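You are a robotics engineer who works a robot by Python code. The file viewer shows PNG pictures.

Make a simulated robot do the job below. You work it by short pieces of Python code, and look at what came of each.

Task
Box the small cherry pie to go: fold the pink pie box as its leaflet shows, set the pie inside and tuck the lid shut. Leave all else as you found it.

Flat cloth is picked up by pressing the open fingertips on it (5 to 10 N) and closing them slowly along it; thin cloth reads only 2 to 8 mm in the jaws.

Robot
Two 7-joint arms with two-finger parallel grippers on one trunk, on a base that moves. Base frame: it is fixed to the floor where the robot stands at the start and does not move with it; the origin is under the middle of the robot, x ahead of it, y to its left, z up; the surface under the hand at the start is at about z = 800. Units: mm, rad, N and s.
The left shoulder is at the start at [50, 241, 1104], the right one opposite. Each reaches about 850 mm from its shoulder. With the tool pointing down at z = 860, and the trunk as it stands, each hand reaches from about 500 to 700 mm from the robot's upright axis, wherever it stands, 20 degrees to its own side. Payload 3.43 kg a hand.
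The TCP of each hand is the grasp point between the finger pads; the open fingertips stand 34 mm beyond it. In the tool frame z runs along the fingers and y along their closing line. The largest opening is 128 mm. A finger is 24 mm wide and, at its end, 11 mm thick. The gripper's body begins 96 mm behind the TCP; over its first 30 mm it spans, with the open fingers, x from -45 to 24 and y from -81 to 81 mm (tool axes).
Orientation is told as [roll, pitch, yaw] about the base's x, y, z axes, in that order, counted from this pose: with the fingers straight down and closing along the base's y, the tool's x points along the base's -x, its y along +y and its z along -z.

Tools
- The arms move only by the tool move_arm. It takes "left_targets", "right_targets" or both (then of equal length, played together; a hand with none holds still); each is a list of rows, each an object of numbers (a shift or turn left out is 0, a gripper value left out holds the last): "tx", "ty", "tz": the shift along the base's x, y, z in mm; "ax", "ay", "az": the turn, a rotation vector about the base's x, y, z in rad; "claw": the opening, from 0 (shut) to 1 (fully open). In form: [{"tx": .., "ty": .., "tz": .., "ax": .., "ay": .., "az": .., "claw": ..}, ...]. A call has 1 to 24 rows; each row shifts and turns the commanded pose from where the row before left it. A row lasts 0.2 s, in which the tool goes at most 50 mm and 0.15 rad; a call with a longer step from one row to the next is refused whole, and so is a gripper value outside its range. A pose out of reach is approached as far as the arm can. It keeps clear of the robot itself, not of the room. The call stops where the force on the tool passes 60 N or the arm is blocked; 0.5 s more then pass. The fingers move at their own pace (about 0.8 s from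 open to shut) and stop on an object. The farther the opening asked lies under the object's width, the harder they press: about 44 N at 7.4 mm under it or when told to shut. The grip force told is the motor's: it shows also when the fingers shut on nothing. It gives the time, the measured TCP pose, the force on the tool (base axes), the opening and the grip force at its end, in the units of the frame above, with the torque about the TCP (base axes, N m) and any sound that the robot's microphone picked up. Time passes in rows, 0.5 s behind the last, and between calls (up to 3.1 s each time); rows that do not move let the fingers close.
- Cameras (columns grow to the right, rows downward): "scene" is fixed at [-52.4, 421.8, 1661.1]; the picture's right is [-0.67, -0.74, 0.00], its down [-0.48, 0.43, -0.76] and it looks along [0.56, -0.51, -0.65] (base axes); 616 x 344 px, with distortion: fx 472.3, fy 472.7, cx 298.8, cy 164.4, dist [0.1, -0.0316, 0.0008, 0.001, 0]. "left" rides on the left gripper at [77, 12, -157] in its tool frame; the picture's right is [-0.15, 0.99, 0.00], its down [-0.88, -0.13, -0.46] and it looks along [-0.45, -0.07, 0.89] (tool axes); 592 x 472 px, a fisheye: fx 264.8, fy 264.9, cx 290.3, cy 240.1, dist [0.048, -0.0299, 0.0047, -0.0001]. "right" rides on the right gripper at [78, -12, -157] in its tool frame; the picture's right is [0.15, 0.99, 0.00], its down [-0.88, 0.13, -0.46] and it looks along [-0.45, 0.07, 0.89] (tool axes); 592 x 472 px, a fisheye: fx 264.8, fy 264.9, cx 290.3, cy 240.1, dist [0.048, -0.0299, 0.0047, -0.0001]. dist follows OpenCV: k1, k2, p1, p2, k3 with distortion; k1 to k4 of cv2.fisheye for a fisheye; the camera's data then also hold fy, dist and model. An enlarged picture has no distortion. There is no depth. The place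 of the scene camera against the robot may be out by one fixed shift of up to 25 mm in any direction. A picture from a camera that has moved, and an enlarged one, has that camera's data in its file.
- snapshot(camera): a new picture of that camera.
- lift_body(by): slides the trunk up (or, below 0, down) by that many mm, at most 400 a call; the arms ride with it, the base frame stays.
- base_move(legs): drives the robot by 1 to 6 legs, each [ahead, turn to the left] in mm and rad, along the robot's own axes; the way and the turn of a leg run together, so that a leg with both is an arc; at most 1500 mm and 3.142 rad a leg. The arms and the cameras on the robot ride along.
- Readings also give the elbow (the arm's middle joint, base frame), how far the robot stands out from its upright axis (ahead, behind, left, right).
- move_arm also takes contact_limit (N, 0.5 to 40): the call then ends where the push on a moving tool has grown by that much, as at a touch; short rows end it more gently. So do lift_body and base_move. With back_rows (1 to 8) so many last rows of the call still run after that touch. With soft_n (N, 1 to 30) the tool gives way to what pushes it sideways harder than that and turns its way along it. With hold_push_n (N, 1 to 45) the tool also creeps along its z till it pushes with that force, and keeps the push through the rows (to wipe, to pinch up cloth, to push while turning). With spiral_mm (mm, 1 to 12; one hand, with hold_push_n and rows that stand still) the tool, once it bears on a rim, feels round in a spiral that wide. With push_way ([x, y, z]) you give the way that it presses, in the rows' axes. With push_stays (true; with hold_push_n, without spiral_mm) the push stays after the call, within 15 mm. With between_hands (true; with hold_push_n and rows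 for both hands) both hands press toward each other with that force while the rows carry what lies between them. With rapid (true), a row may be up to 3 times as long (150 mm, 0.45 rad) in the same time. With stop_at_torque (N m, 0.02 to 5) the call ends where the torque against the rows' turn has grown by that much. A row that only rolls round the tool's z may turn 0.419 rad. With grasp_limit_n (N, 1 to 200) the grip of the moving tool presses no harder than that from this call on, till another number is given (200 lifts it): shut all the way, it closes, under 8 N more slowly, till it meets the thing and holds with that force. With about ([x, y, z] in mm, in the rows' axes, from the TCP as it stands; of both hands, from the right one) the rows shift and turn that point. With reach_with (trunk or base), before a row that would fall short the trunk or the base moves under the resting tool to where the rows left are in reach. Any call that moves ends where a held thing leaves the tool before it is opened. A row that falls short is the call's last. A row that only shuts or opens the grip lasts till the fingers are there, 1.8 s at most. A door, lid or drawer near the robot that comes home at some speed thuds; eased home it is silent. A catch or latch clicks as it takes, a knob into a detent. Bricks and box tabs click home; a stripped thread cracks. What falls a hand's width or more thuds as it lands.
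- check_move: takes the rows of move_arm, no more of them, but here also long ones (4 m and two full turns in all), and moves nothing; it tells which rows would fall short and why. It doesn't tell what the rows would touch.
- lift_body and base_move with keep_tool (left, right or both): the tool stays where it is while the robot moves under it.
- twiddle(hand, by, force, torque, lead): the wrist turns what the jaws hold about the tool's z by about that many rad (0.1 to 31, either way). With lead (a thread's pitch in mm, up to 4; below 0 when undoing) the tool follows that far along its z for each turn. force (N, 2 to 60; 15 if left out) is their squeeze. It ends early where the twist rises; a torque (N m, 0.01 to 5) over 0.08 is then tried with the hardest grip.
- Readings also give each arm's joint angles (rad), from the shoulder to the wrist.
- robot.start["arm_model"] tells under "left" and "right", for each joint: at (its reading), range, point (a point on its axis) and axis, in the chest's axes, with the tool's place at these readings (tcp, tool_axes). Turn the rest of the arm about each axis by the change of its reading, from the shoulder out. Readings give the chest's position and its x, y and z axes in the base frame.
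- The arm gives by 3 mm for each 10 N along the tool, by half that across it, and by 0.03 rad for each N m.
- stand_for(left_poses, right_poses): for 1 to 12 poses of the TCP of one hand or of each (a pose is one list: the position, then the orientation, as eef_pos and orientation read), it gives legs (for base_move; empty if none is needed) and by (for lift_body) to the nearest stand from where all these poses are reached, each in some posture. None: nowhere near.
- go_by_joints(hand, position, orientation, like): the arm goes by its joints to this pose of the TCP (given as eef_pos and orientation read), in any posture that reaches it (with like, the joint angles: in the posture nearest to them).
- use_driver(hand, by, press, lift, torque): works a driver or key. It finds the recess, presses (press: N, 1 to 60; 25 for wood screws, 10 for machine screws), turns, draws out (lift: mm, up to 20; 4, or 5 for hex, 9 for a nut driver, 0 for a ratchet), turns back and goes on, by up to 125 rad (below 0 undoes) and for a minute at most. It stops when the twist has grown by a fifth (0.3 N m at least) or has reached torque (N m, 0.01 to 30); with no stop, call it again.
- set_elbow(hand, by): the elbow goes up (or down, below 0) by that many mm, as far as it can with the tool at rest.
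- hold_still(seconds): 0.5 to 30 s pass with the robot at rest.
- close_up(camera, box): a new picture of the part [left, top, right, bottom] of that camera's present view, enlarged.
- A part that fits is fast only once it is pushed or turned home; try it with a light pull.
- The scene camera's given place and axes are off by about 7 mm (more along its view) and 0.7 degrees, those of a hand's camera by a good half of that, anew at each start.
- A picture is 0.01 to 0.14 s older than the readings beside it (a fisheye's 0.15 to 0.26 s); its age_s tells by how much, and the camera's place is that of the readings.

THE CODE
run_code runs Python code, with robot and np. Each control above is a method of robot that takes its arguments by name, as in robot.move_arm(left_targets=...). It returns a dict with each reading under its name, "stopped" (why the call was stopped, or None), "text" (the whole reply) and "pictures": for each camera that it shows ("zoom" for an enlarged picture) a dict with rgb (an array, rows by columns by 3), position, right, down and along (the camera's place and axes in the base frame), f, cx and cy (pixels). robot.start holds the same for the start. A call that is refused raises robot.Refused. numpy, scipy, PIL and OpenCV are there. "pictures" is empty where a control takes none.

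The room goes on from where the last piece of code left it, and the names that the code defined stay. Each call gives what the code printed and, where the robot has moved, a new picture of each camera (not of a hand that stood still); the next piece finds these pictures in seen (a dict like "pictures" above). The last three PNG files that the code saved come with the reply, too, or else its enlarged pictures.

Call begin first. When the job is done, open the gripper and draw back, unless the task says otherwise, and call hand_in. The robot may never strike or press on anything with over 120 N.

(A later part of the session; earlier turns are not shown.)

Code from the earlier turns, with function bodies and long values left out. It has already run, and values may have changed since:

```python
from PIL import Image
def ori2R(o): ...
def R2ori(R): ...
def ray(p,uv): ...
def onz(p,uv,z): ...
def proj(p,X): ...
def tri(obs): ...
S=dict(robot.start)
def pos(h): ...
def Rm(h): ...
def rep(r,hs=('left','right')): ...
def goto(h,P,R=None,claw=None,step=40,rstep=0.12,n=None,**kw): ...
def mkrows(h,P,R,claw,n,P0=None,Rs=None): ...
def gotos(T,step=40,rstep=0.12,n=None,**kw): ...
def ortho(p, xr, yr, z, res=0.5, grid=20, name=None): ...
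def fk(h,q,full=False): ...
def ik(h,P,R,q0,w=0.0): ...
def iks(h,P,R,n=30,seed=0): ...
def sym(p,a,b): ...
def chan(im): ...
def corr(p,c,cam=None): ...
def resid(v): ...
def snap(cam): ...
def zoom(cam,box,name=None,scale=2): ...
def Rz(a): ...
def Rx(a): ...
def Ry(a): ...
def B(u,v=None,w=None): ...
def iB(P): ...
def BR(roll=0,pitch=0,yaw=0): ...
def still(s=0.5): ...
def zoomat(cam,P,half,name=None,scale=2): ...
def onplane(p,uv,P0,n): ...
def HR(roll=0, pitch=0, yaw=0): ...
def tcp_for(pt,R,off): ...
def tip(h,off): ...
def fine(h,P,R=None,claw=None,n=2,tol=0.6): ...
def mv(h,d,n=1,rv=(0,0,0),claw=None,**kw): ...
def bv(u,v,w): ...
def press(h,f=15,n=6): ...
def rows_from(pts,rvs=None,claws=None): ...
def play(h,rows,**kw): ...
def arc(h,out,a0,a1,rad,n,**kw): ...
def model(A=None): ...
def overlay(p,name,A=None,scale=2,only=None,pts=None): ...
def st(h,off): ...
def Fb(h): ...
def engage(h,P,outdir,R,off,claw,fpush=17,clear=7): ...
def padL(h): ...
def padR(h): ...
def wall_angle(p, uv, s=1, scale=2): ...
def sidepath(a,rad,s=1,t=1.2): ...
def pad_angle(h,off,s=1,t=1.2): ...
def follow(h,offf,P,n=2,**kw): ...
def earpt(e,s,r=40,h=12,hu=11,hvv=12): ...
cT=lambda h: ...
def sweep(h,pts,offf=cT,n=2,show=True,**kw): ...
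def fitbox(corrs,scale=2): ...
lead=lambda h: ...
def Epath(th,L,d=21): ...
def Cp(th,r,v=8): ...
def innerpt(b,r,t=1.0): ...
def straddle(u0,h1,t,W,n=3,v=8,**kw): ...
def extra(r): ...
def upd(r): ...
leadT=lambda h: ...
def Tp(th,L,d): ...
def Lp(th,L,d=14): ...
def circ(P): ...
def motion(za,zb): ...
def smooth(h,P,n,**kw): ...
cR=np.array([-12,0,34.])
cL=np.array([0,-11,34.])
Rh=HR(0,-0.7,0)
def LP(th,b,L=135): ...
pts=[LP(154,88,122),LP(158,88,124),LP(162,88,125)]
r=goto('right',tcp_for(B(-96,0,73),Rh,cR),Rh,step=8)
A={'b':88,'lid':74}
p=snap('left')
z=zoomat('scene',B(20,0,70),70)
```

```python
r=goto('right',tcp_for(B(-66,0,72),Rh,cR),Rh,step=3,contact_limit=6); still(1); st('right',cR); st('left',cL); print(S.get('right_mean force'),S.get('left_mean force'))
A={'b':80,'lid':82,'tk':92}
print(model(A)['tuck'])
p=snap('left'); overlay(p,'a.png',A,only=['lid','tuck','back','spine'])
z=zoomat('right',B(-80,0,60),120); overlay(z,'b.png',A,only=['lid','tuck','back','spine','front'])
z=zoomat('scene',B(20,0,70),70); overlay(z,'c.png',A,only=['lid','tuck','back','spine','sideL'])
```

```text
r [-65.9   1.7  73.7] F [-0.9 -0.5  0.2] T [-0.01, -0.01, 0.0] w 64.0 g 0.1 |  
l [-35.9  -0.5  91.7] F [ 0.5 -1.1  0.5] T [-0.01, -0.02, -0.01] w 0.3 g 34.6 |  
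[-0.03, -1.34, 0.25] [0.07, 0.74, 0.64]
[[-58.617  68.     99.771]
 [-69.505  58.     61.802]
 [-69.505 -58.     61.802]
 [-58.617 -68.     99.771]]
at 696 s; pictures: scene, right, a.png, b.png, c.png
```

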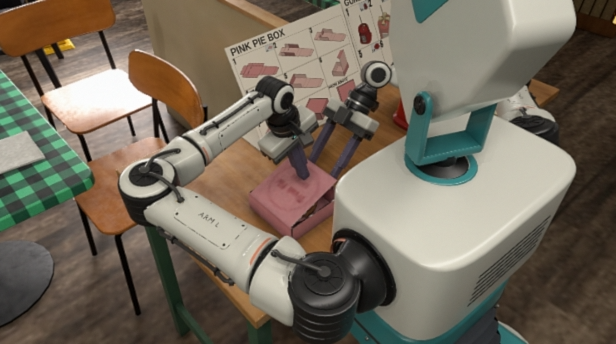

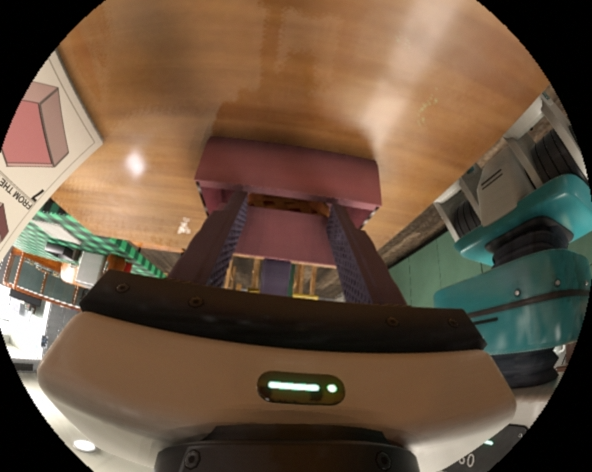

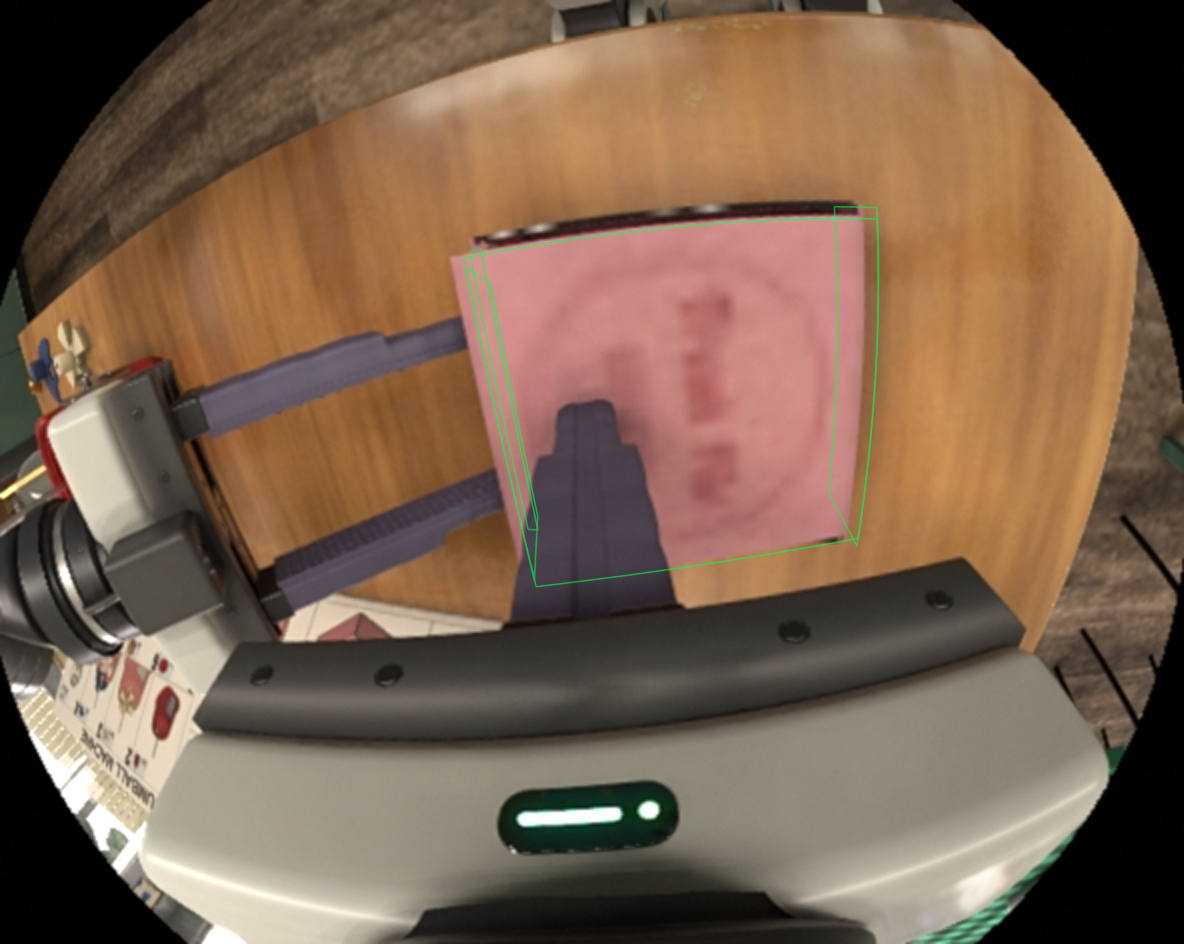

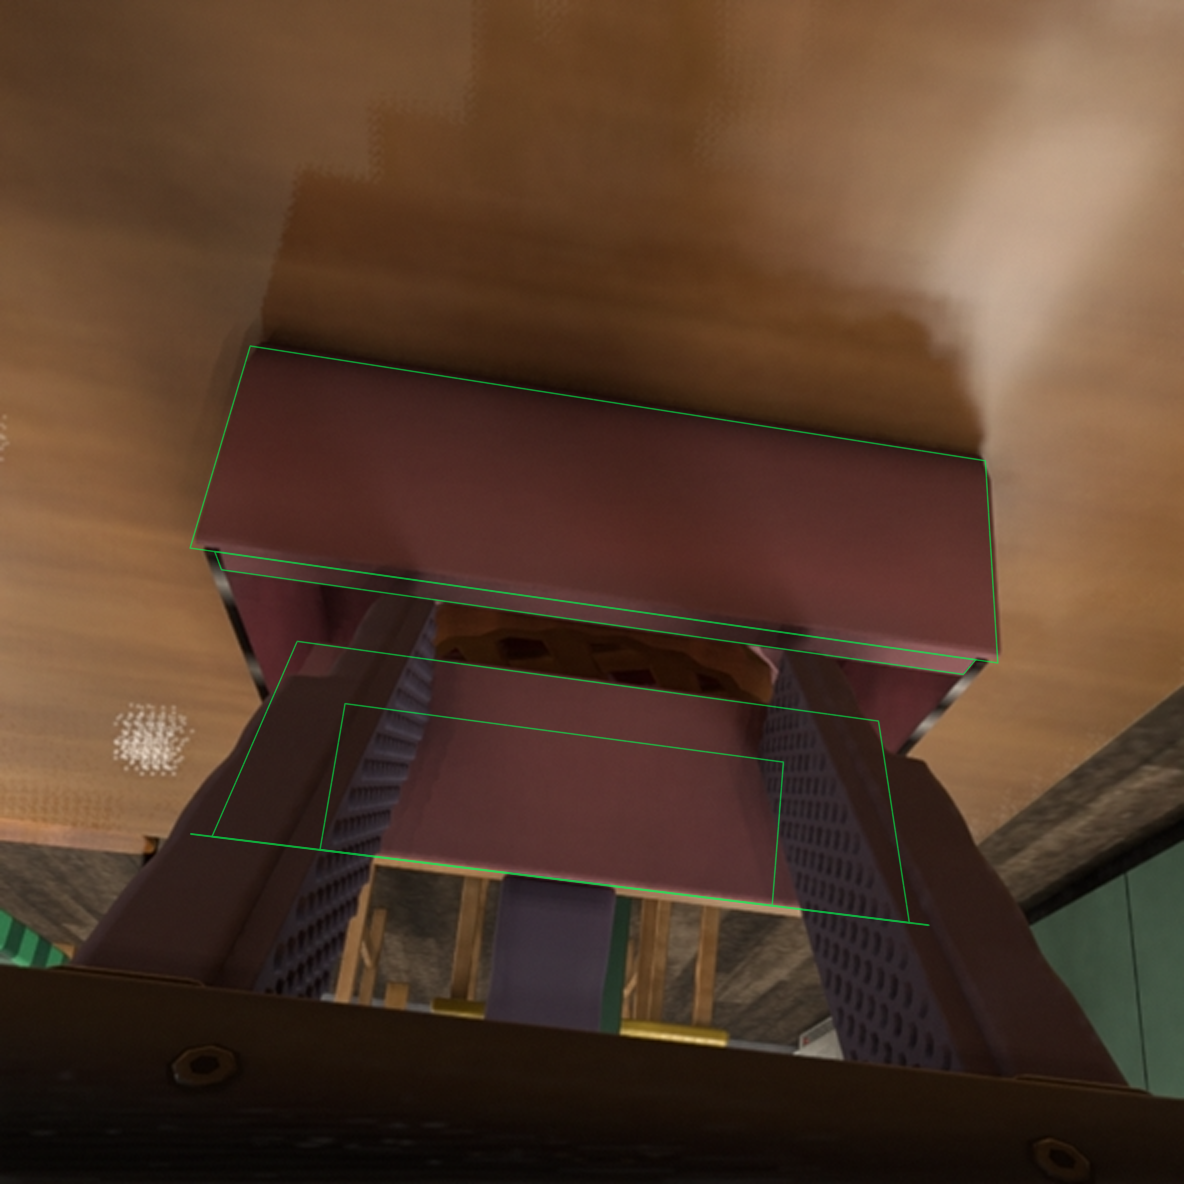

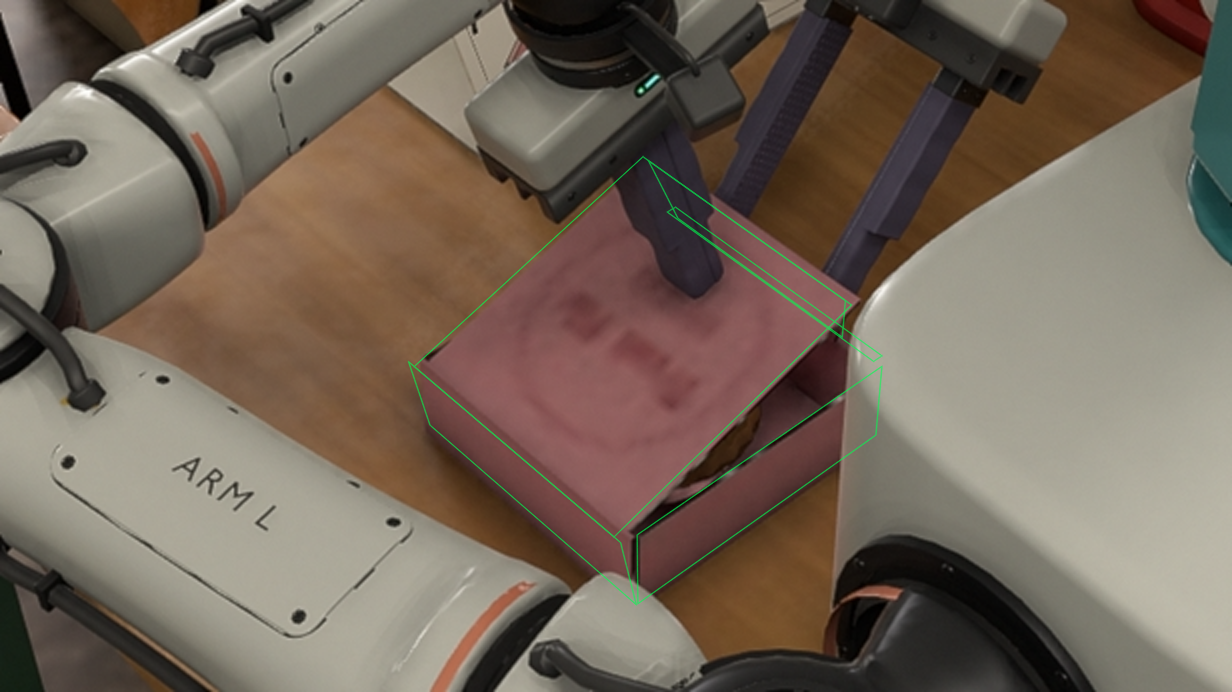

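```python
rowsL=[dict(zip(('tx','ty','tz'),map(float,bv(-3/8,0,-13/8)))) for i in range(8)]
rowsR=[dict(zip(('tx','ty','tz'),map(float,bv(-1.5/8,0,-5/8)))) for i in range(8)]
r=upd(robot.move_arm(left_targets=rowsL,right_targets=rowsR,contact_limit=7)); print(r['stopped']); still(1); st('right',cR); st('left',cL); print(S.get('right_mean force'),S.get('left_mean force'))
A={'b':87,'lid':82,'tk':106}
print(model(A)['tuck'])
p=snap('left'); overlay(p,'a.png',A,only=['lid','tuck','back','spine'])
z=zoomat('right',B(-80,0,60),120,'b.png')
z=zoomat('scene',B(20,0,70),70); overlay(z,'c.png',A,only=['lid','tuck','back','spine','sideL'])
```

```text
None
r [-67.5   0.2  69. ] F [-2.3  0.  -1. ] T [-0.04, 0.02, -0.06] w 63.7 g 0.1 |  
l [-40.4  -1.3  79.5] F [ 1.3 -2.   1.6] T [0.06, -0.01, 0.03] w 0.3 g 33.9 |  
[-0.48, -1.8, -1.12] [1.36, 1.59, 2.12]
[[-69.503  68.     82.21 ]
 [-66.06   58.     42.861]
 [-66.06  -58.     42.861]
 [-69.503 -68.     82.21 ]]
at 699 s; pictures: scene, right, left, a.png, b.png, c.png
```

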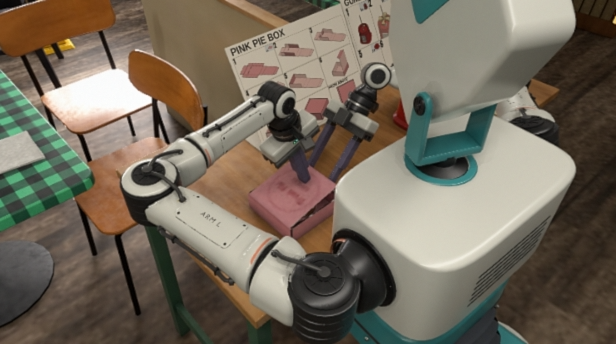

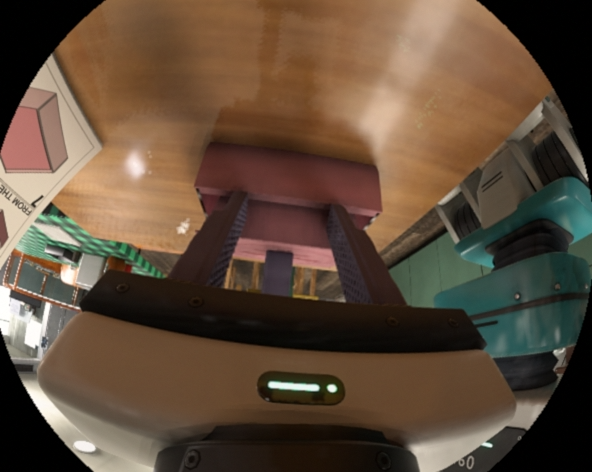

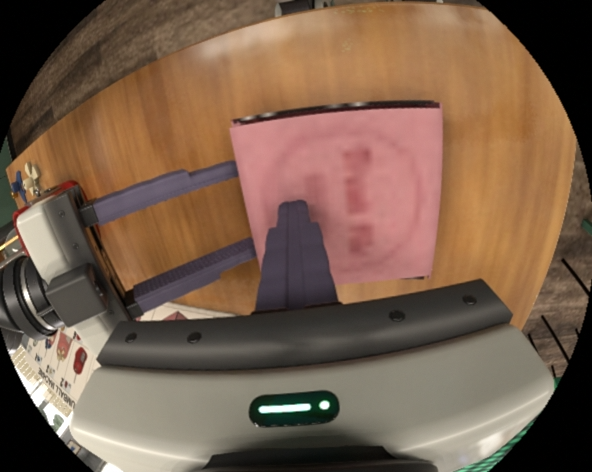

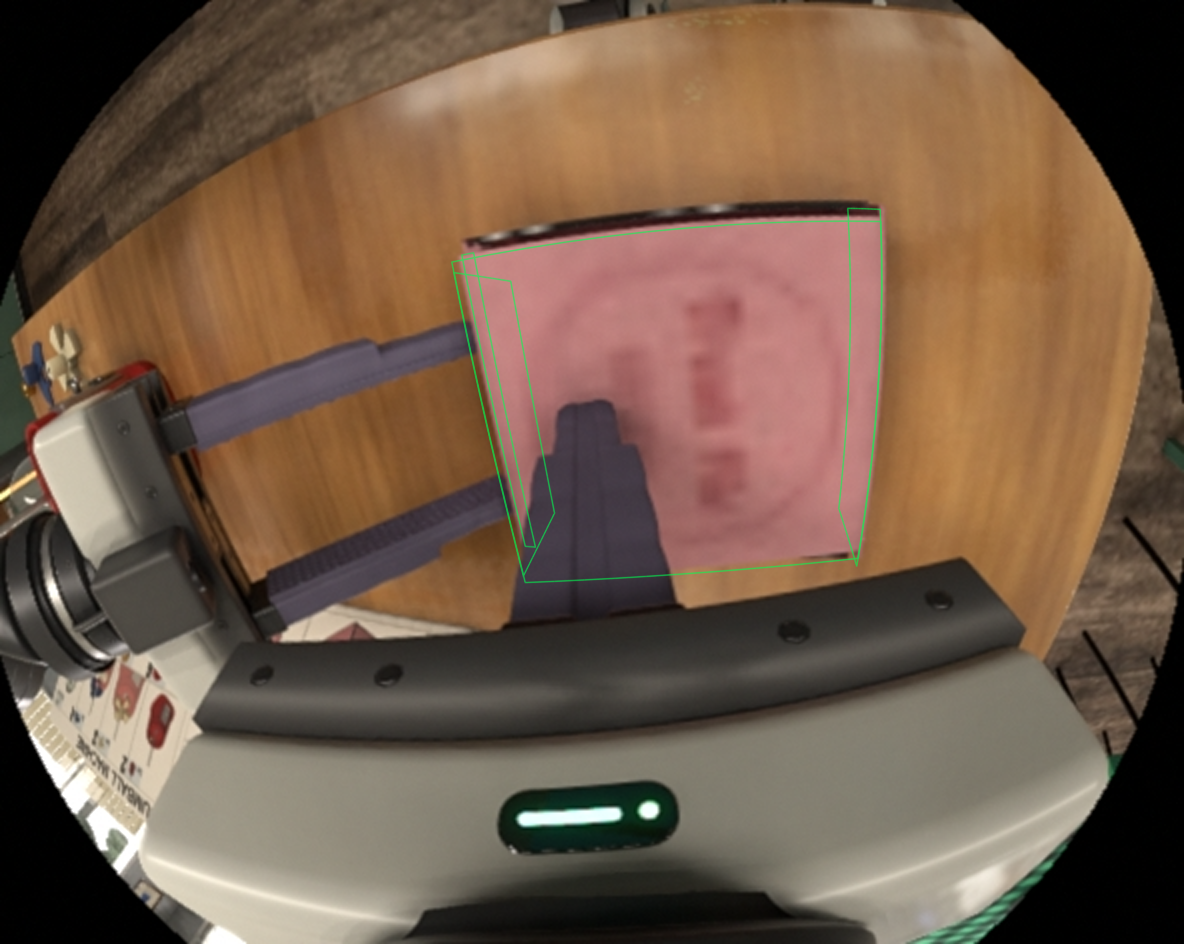

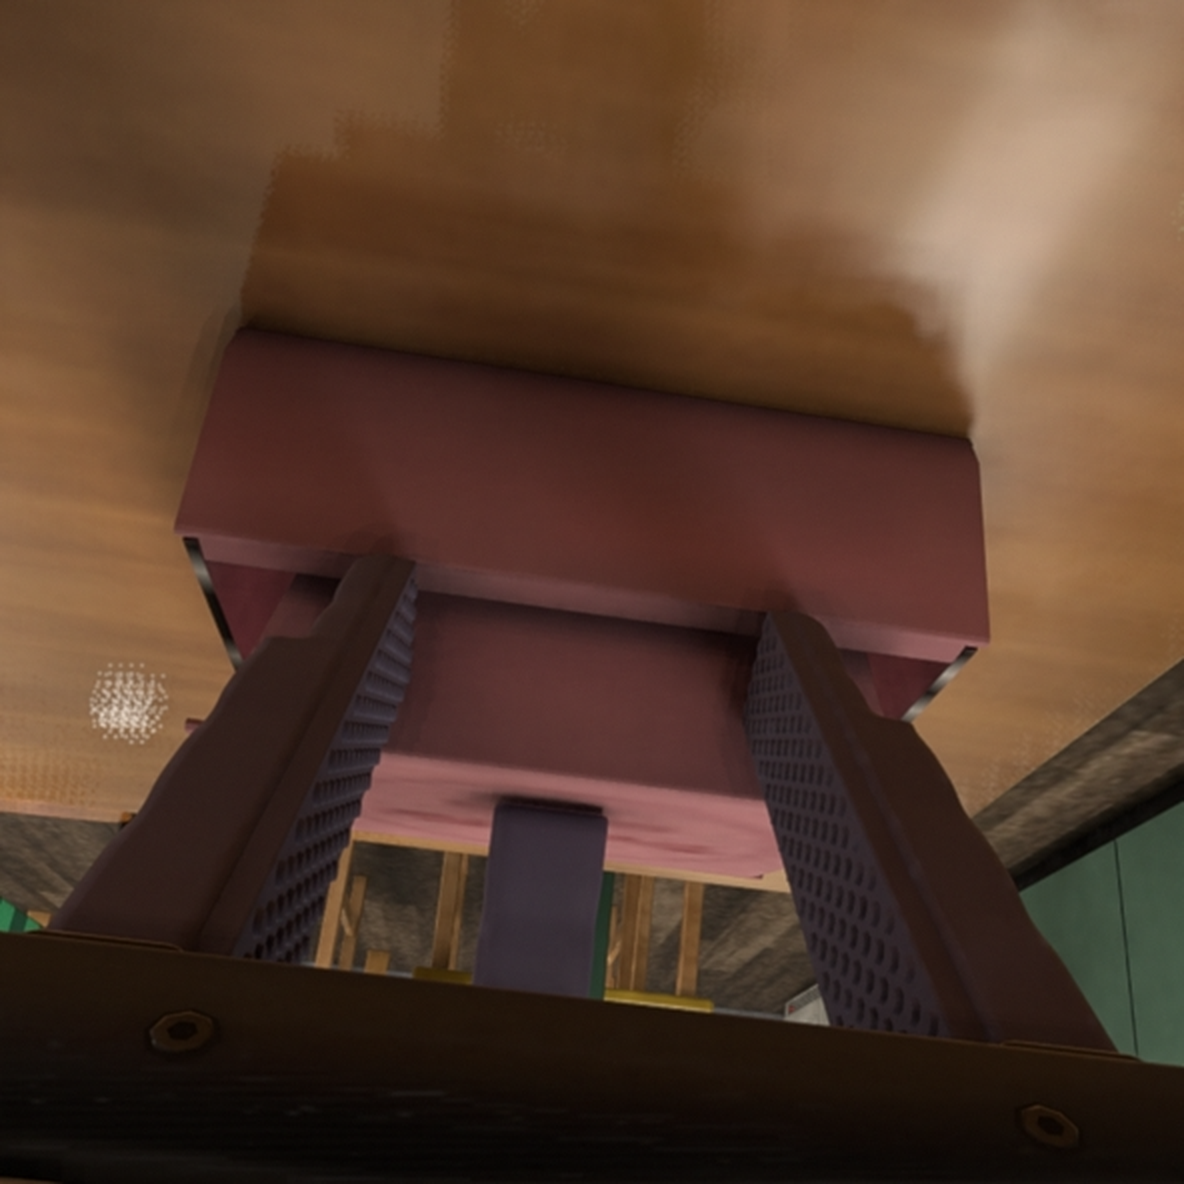

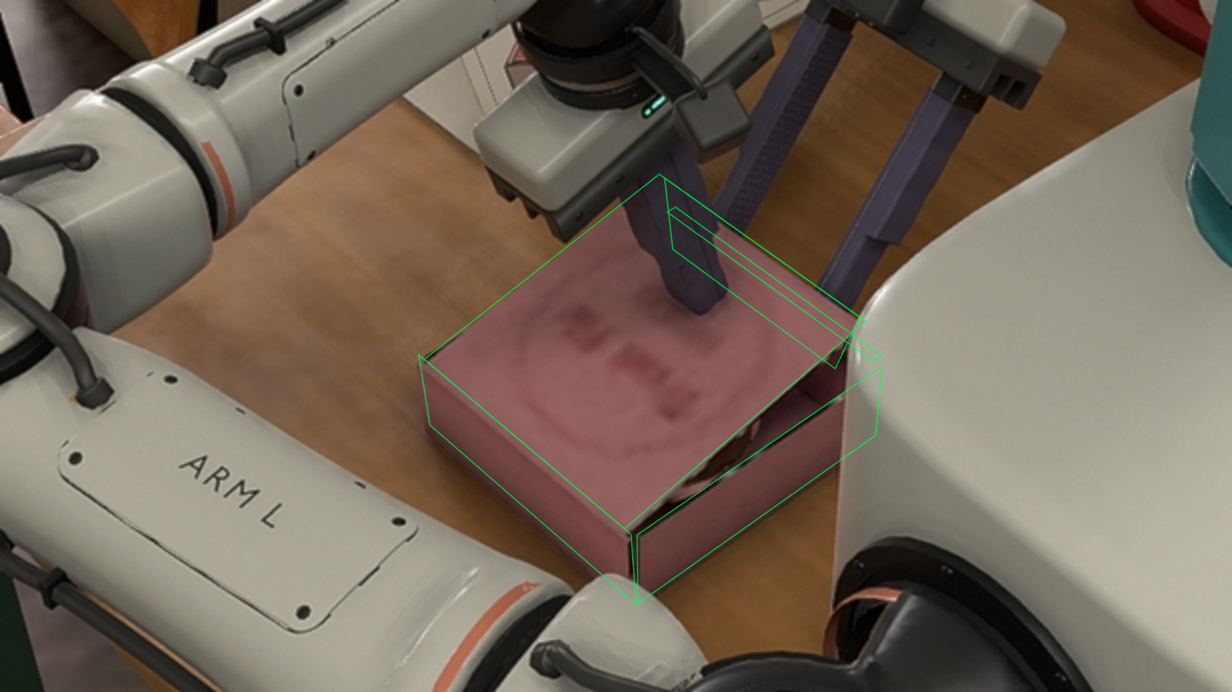

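```python
c2=np.array([0,11,34.])
r=goto('right',tcp_for(B(-100,0,72),Rh,cR),Rh,step=5); still(); st('right',cR); st('left',c2)
r=mv('left',bv(-3,1,-11),8,contact_limit=6); still(1); st('left',c2); print(S.get('left_mean force'))
z=zoomat('right',B(-80,0,55),100,'b.png')
z=zoomat('scene',B(20,0,70),70,'c.png')
```

```text
r [-100.1    0.    70. ] F [ 1.6 -0.  -0.1] T [0.0, 0.02, -0.02] w 63.7 g 0.0 |  
l [-19.6  -1.2  72.9] F [ 0.6 -0.1  0.4] T [-0.01, 0.0, 0.0] w 0.3 g 34.5 |  
l [-22.1   0.3  61.2] F [ 0.   0.7 -0.8] T [-0.03, 0.01, 0.01] w 0.3 g 34.2 |  
[0.15, 0.01, 1.01]
at 705 s; pictures: scene, right, left, b.png, c.png
```

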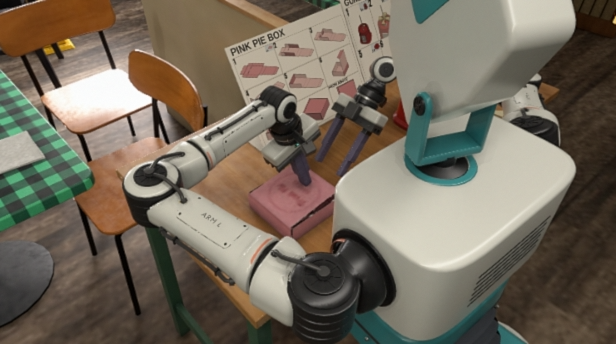

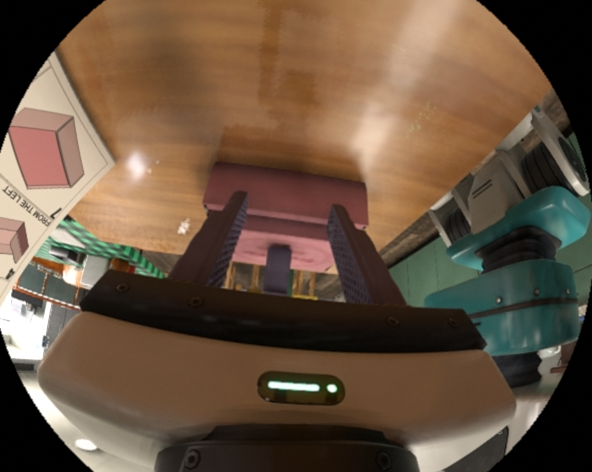

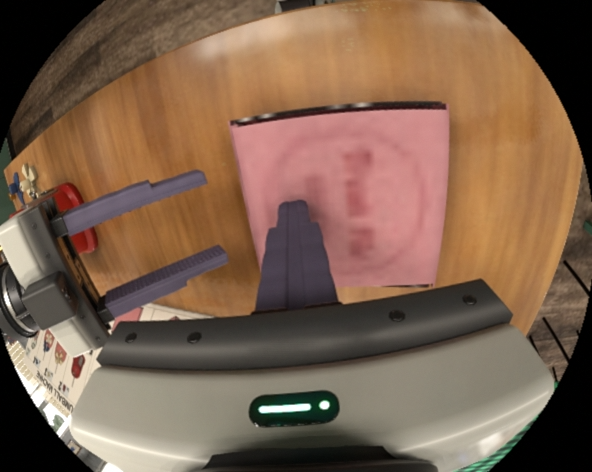

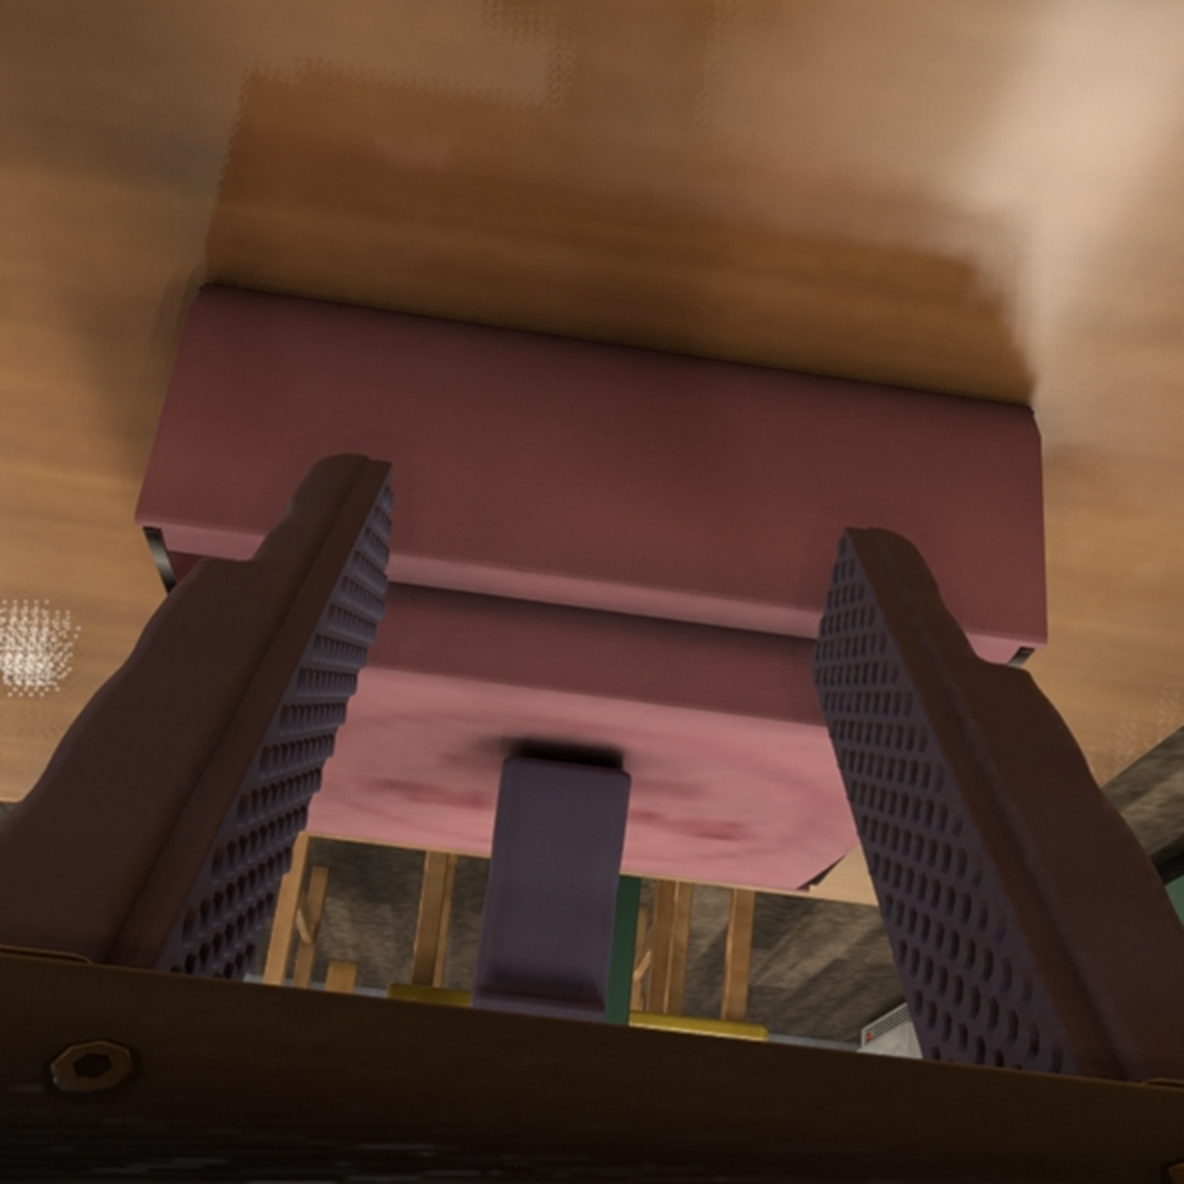

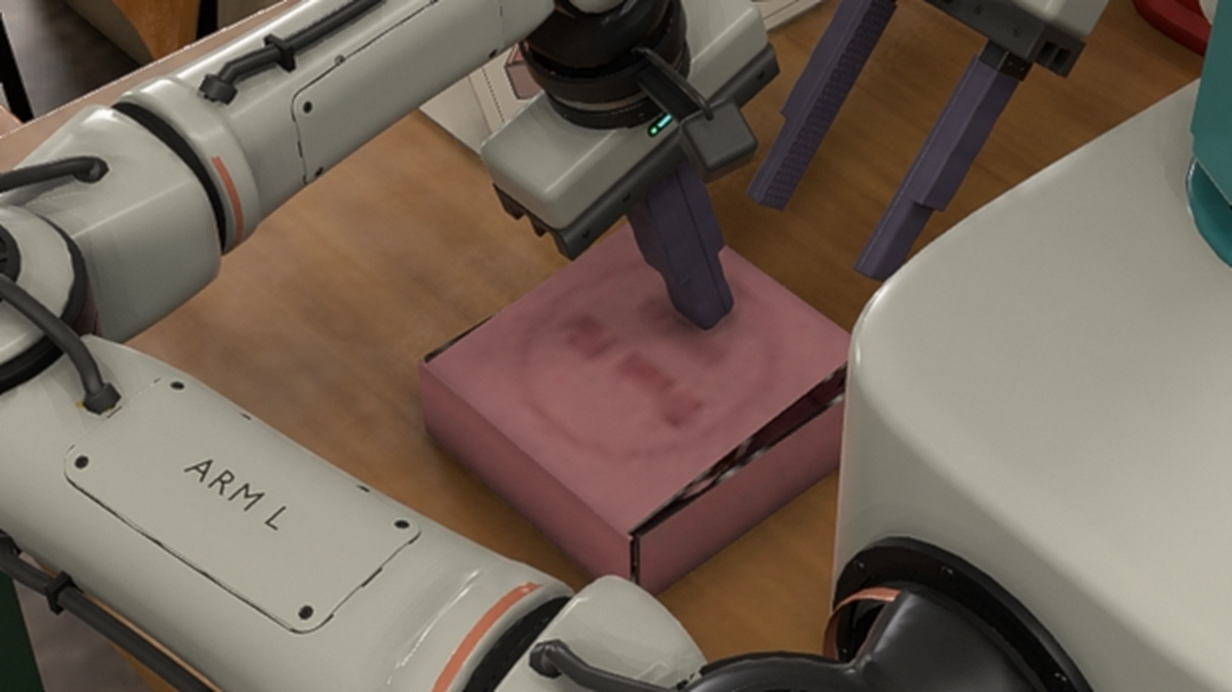

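```python
for i in range(3):
    r=mv('left',bv(-1,0,-3),3,contact_limit=6); s=r['stopped']; still(0.7); st('left',c2); print(s,S.get('left_mean force'))
    if s: break
z=zoomat('right',B(-80,0,55),100,'b.png')
z=zoomat('scene',B(20,0,70),70,'c.png')
```

```text
l [-22.3   0.7  58. ] F [ 0.9 -0.5  1.1] T [0.03, 0.0, 0.04] w 0.3 g 34.2 |  
None [0.13, 0.17, 0.6]
l [-23.7   1.   55.9] F [ 0.3 -1.   0.7] T [0.0, -0.02, 0.01] w 0.3 g 34.3 |  
None [0.07, 0.47, 0.35]
l [-24.7   0.3  53.3] F [-0.7 -0.4  0.2] T [-0.01, 0.02, -0.01] w 0.3 g 34.4 |  
None [0.11, -0.26, 0.75]
at 709 s; pictures: scene, left, b.png, c.png
```

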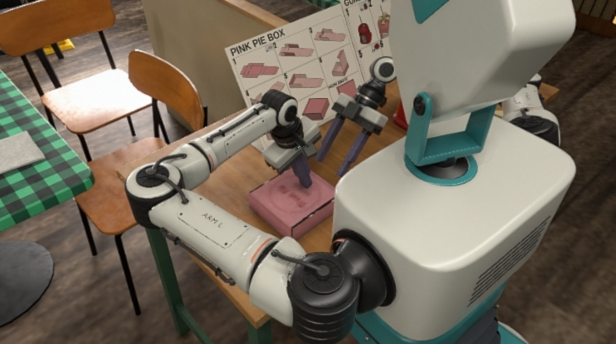

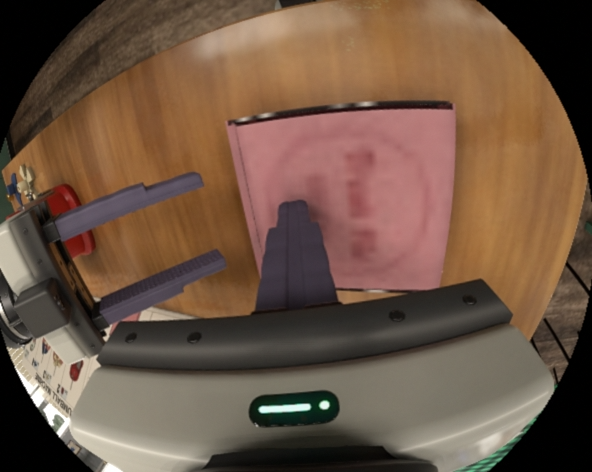

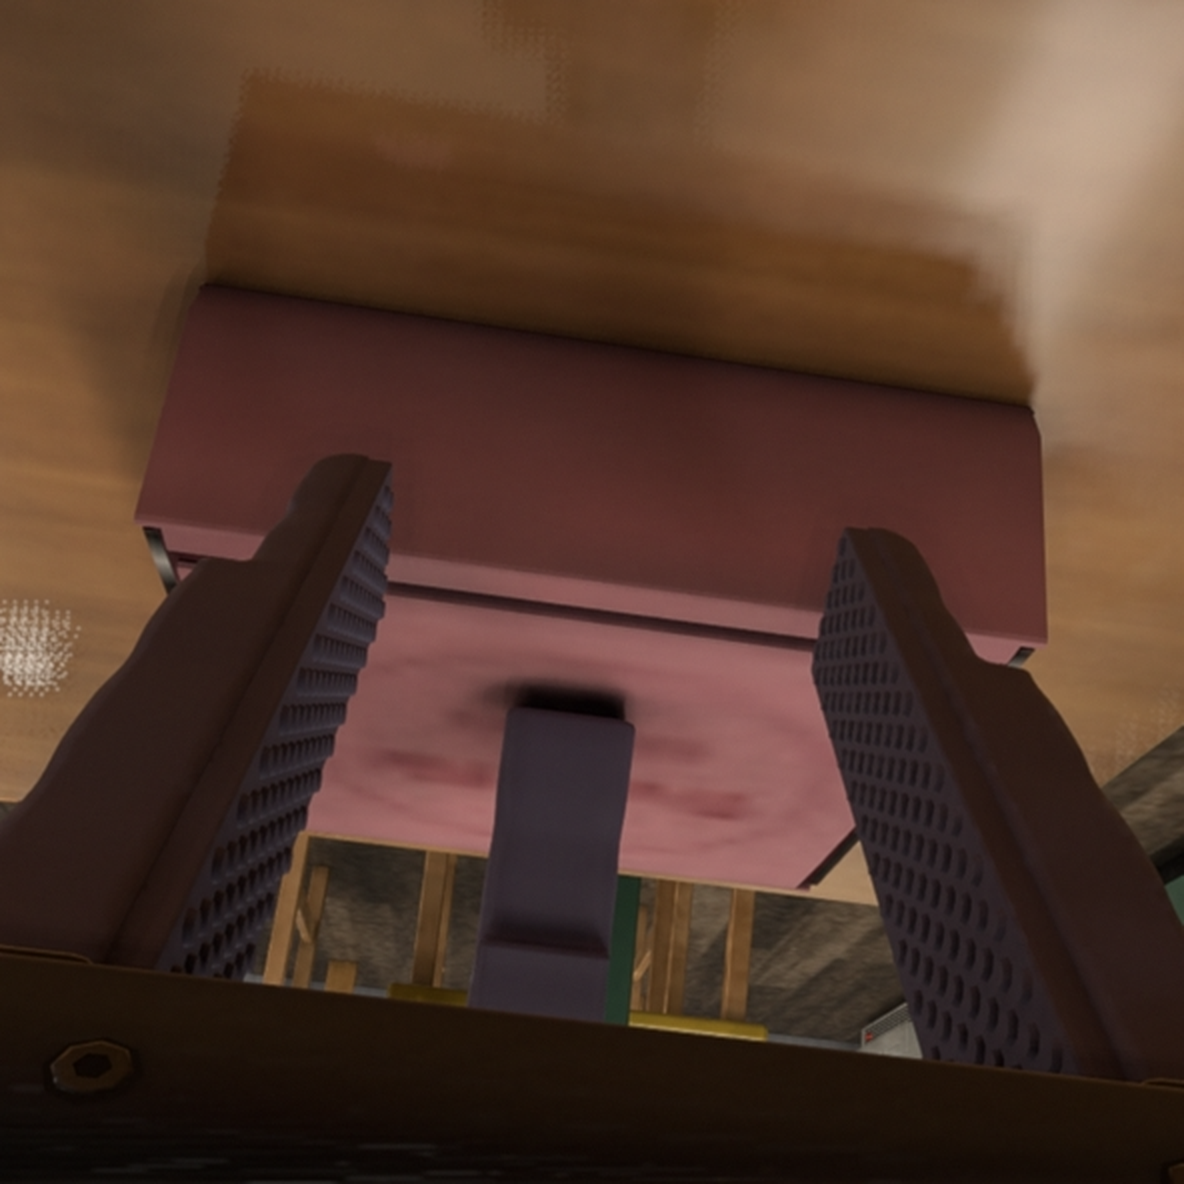

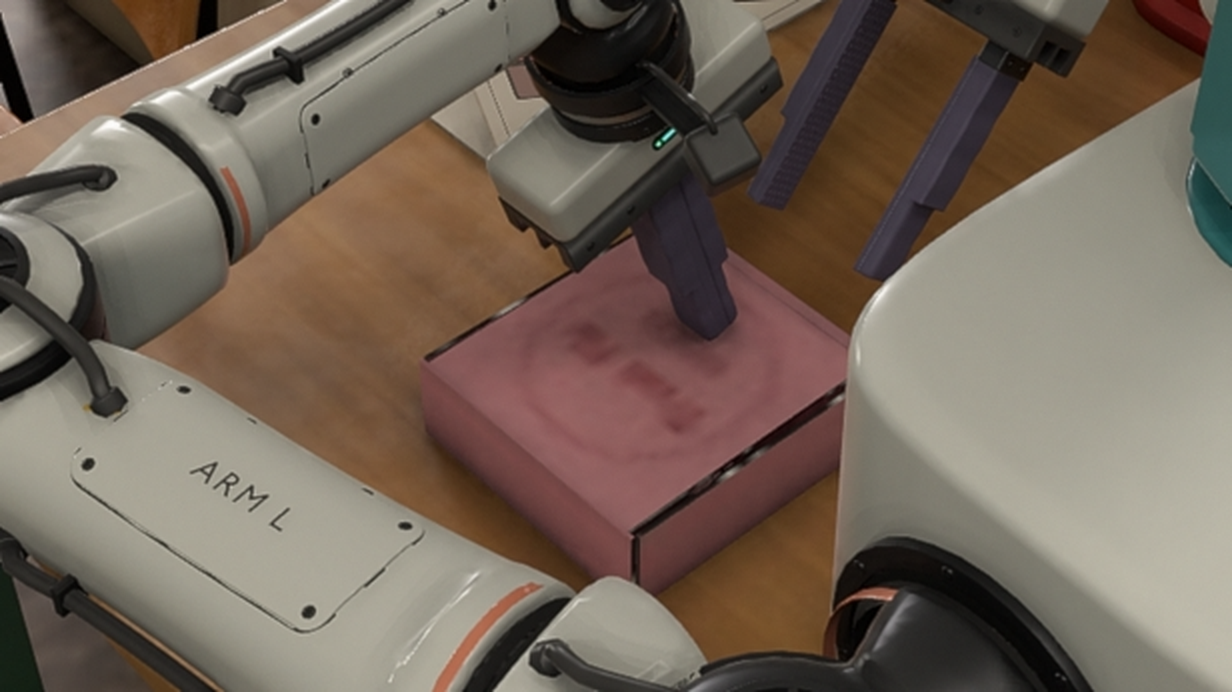

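```python
for i in range(3):
    r=mv('left',bv(-0.5,0,-2),2,contact_limit=5); s=r['stopped']; hd='heard' in r['text']; r=still(0.7); hd|='heard' in r['text']; st('left',c2); print(s,S.get('left_mean force'))
    if s or hd or S['left_mean force'][2]>4: break
z=zoomat('right',B(-80,0,55),100,'b.png')
z=zoomat('scene',B(20,0,70),70,'c.png')
```

```text
l [-24.9   0.7  51. ] F [ 0.6 -0.8  0.3] T [0.02, 0.01, 0.03] w 0.3 g 33.7 |  
None [0.7, 0.52, 0.8]
l [-25.5   0.2  49.1] F [-0.2  0.5  0.7] T [0.03, -0.01, -0.01] w 0.3 g 34.0 |  
None [0.26, 0.3, 0.65]
l [-27.7   0.9  46.1] F [-0.2  0.   0.2] T [0.01, -0.03, -0.01] w 0.3 g 34.3 |  
None [0.27, 0.09, 0.8]
at 714 s; pictures: scene, left, b.png, c.png
```

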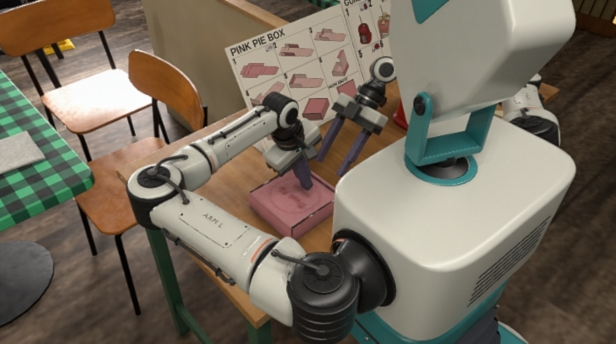

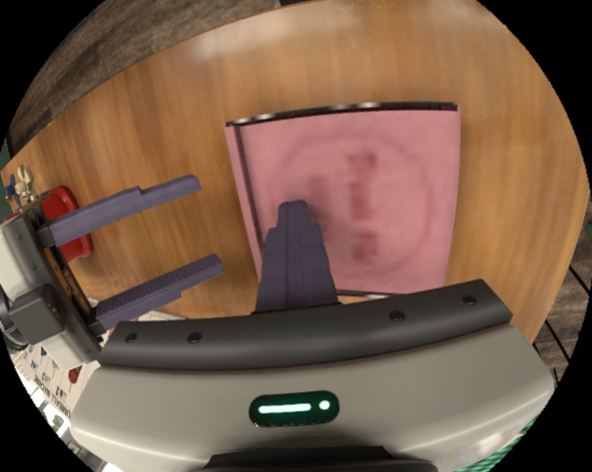

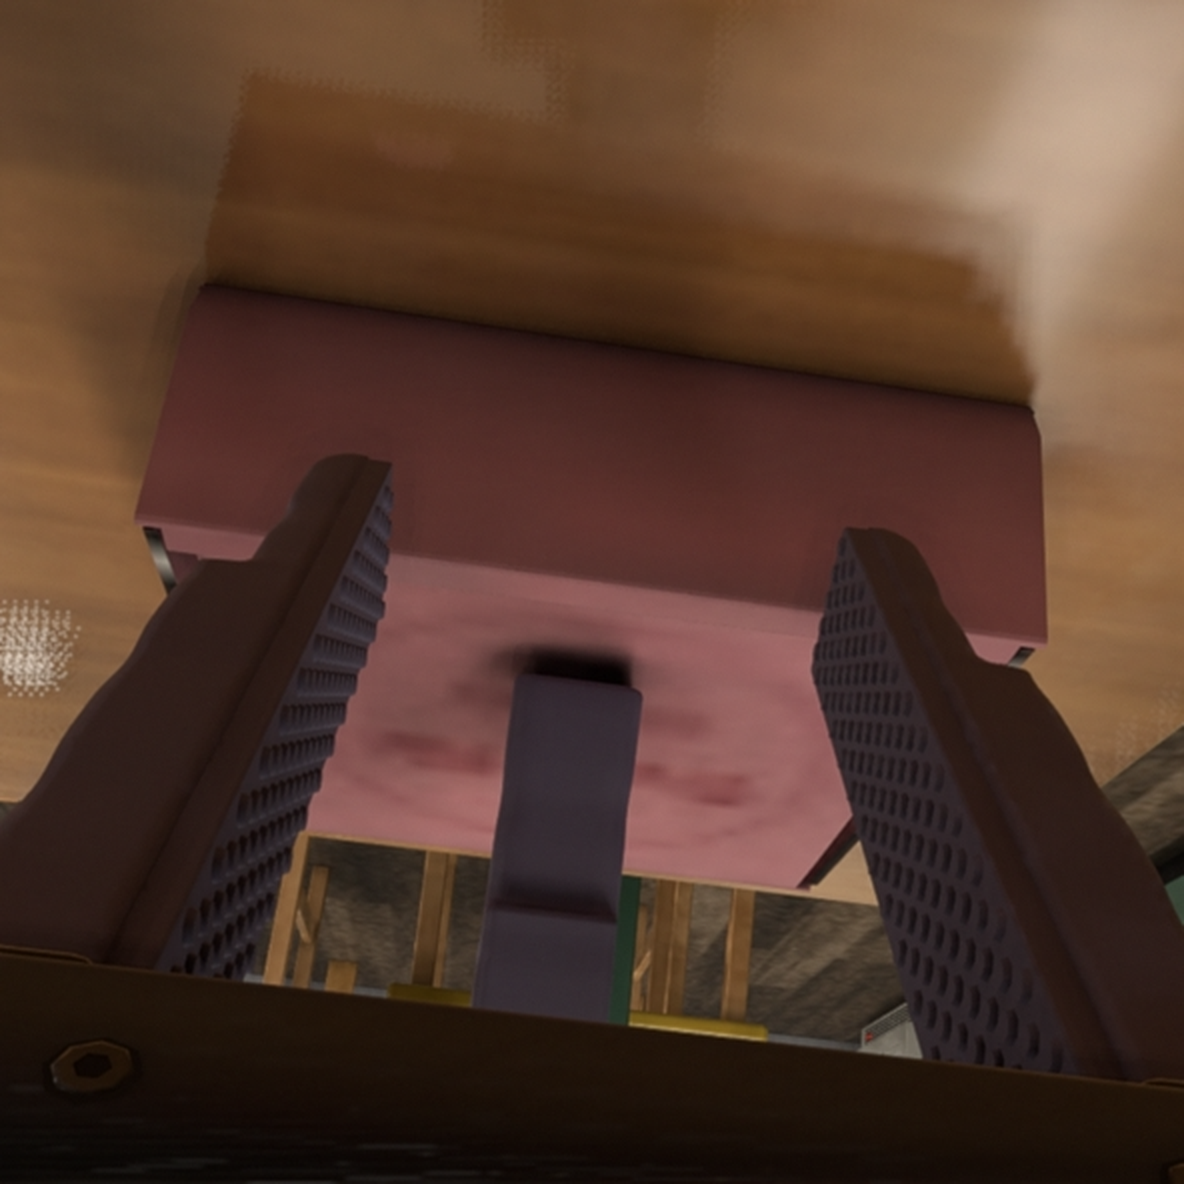

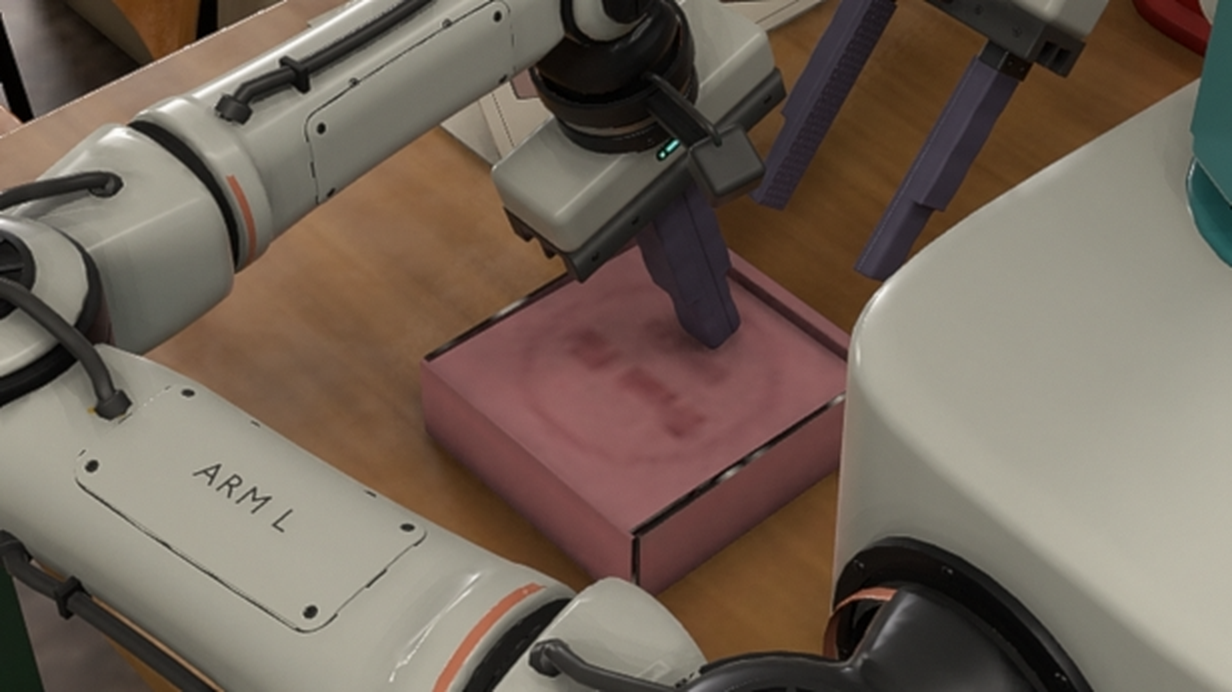

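```python
ims=[]
for i in range(3):
    r=mv('left',bv(0.5,0,5),4); r=still(0.7); st('left',c2); print(S.get('left_mean force'))
    ims.append(zoomat('right',B(-80,0,55),100)['rgb'])
Image.fromarray(np.hstack(ims)).save('b.png')
z=zoomat('scene',B(20,0,70),70,'c.png')
```

```text
l [-26.3   0.4  50.7] F [-0.2  0.5 -0.5] T [0.01, -0.01, -0.01] w 0.3 g 33.9 |  
[0.07, -0.28, -0.01]
l [-25.1   0.8  57.1] F [ 0.5 -0.5  0. ] T [-0.04, 0.01, 0.06] w 0.3 g 34.3 |  
[-0.24, 0.02, -0.04]
l [-24.3  -0.4  60.9] F [ 0.1  0.6 -0.6] T [0.03, 0.03, 0.04] w 0.3 g 35.0 |  
[0.09, 0.23, 0.35]
at 719 s; pictures: scene, left, b.png, c.png
```

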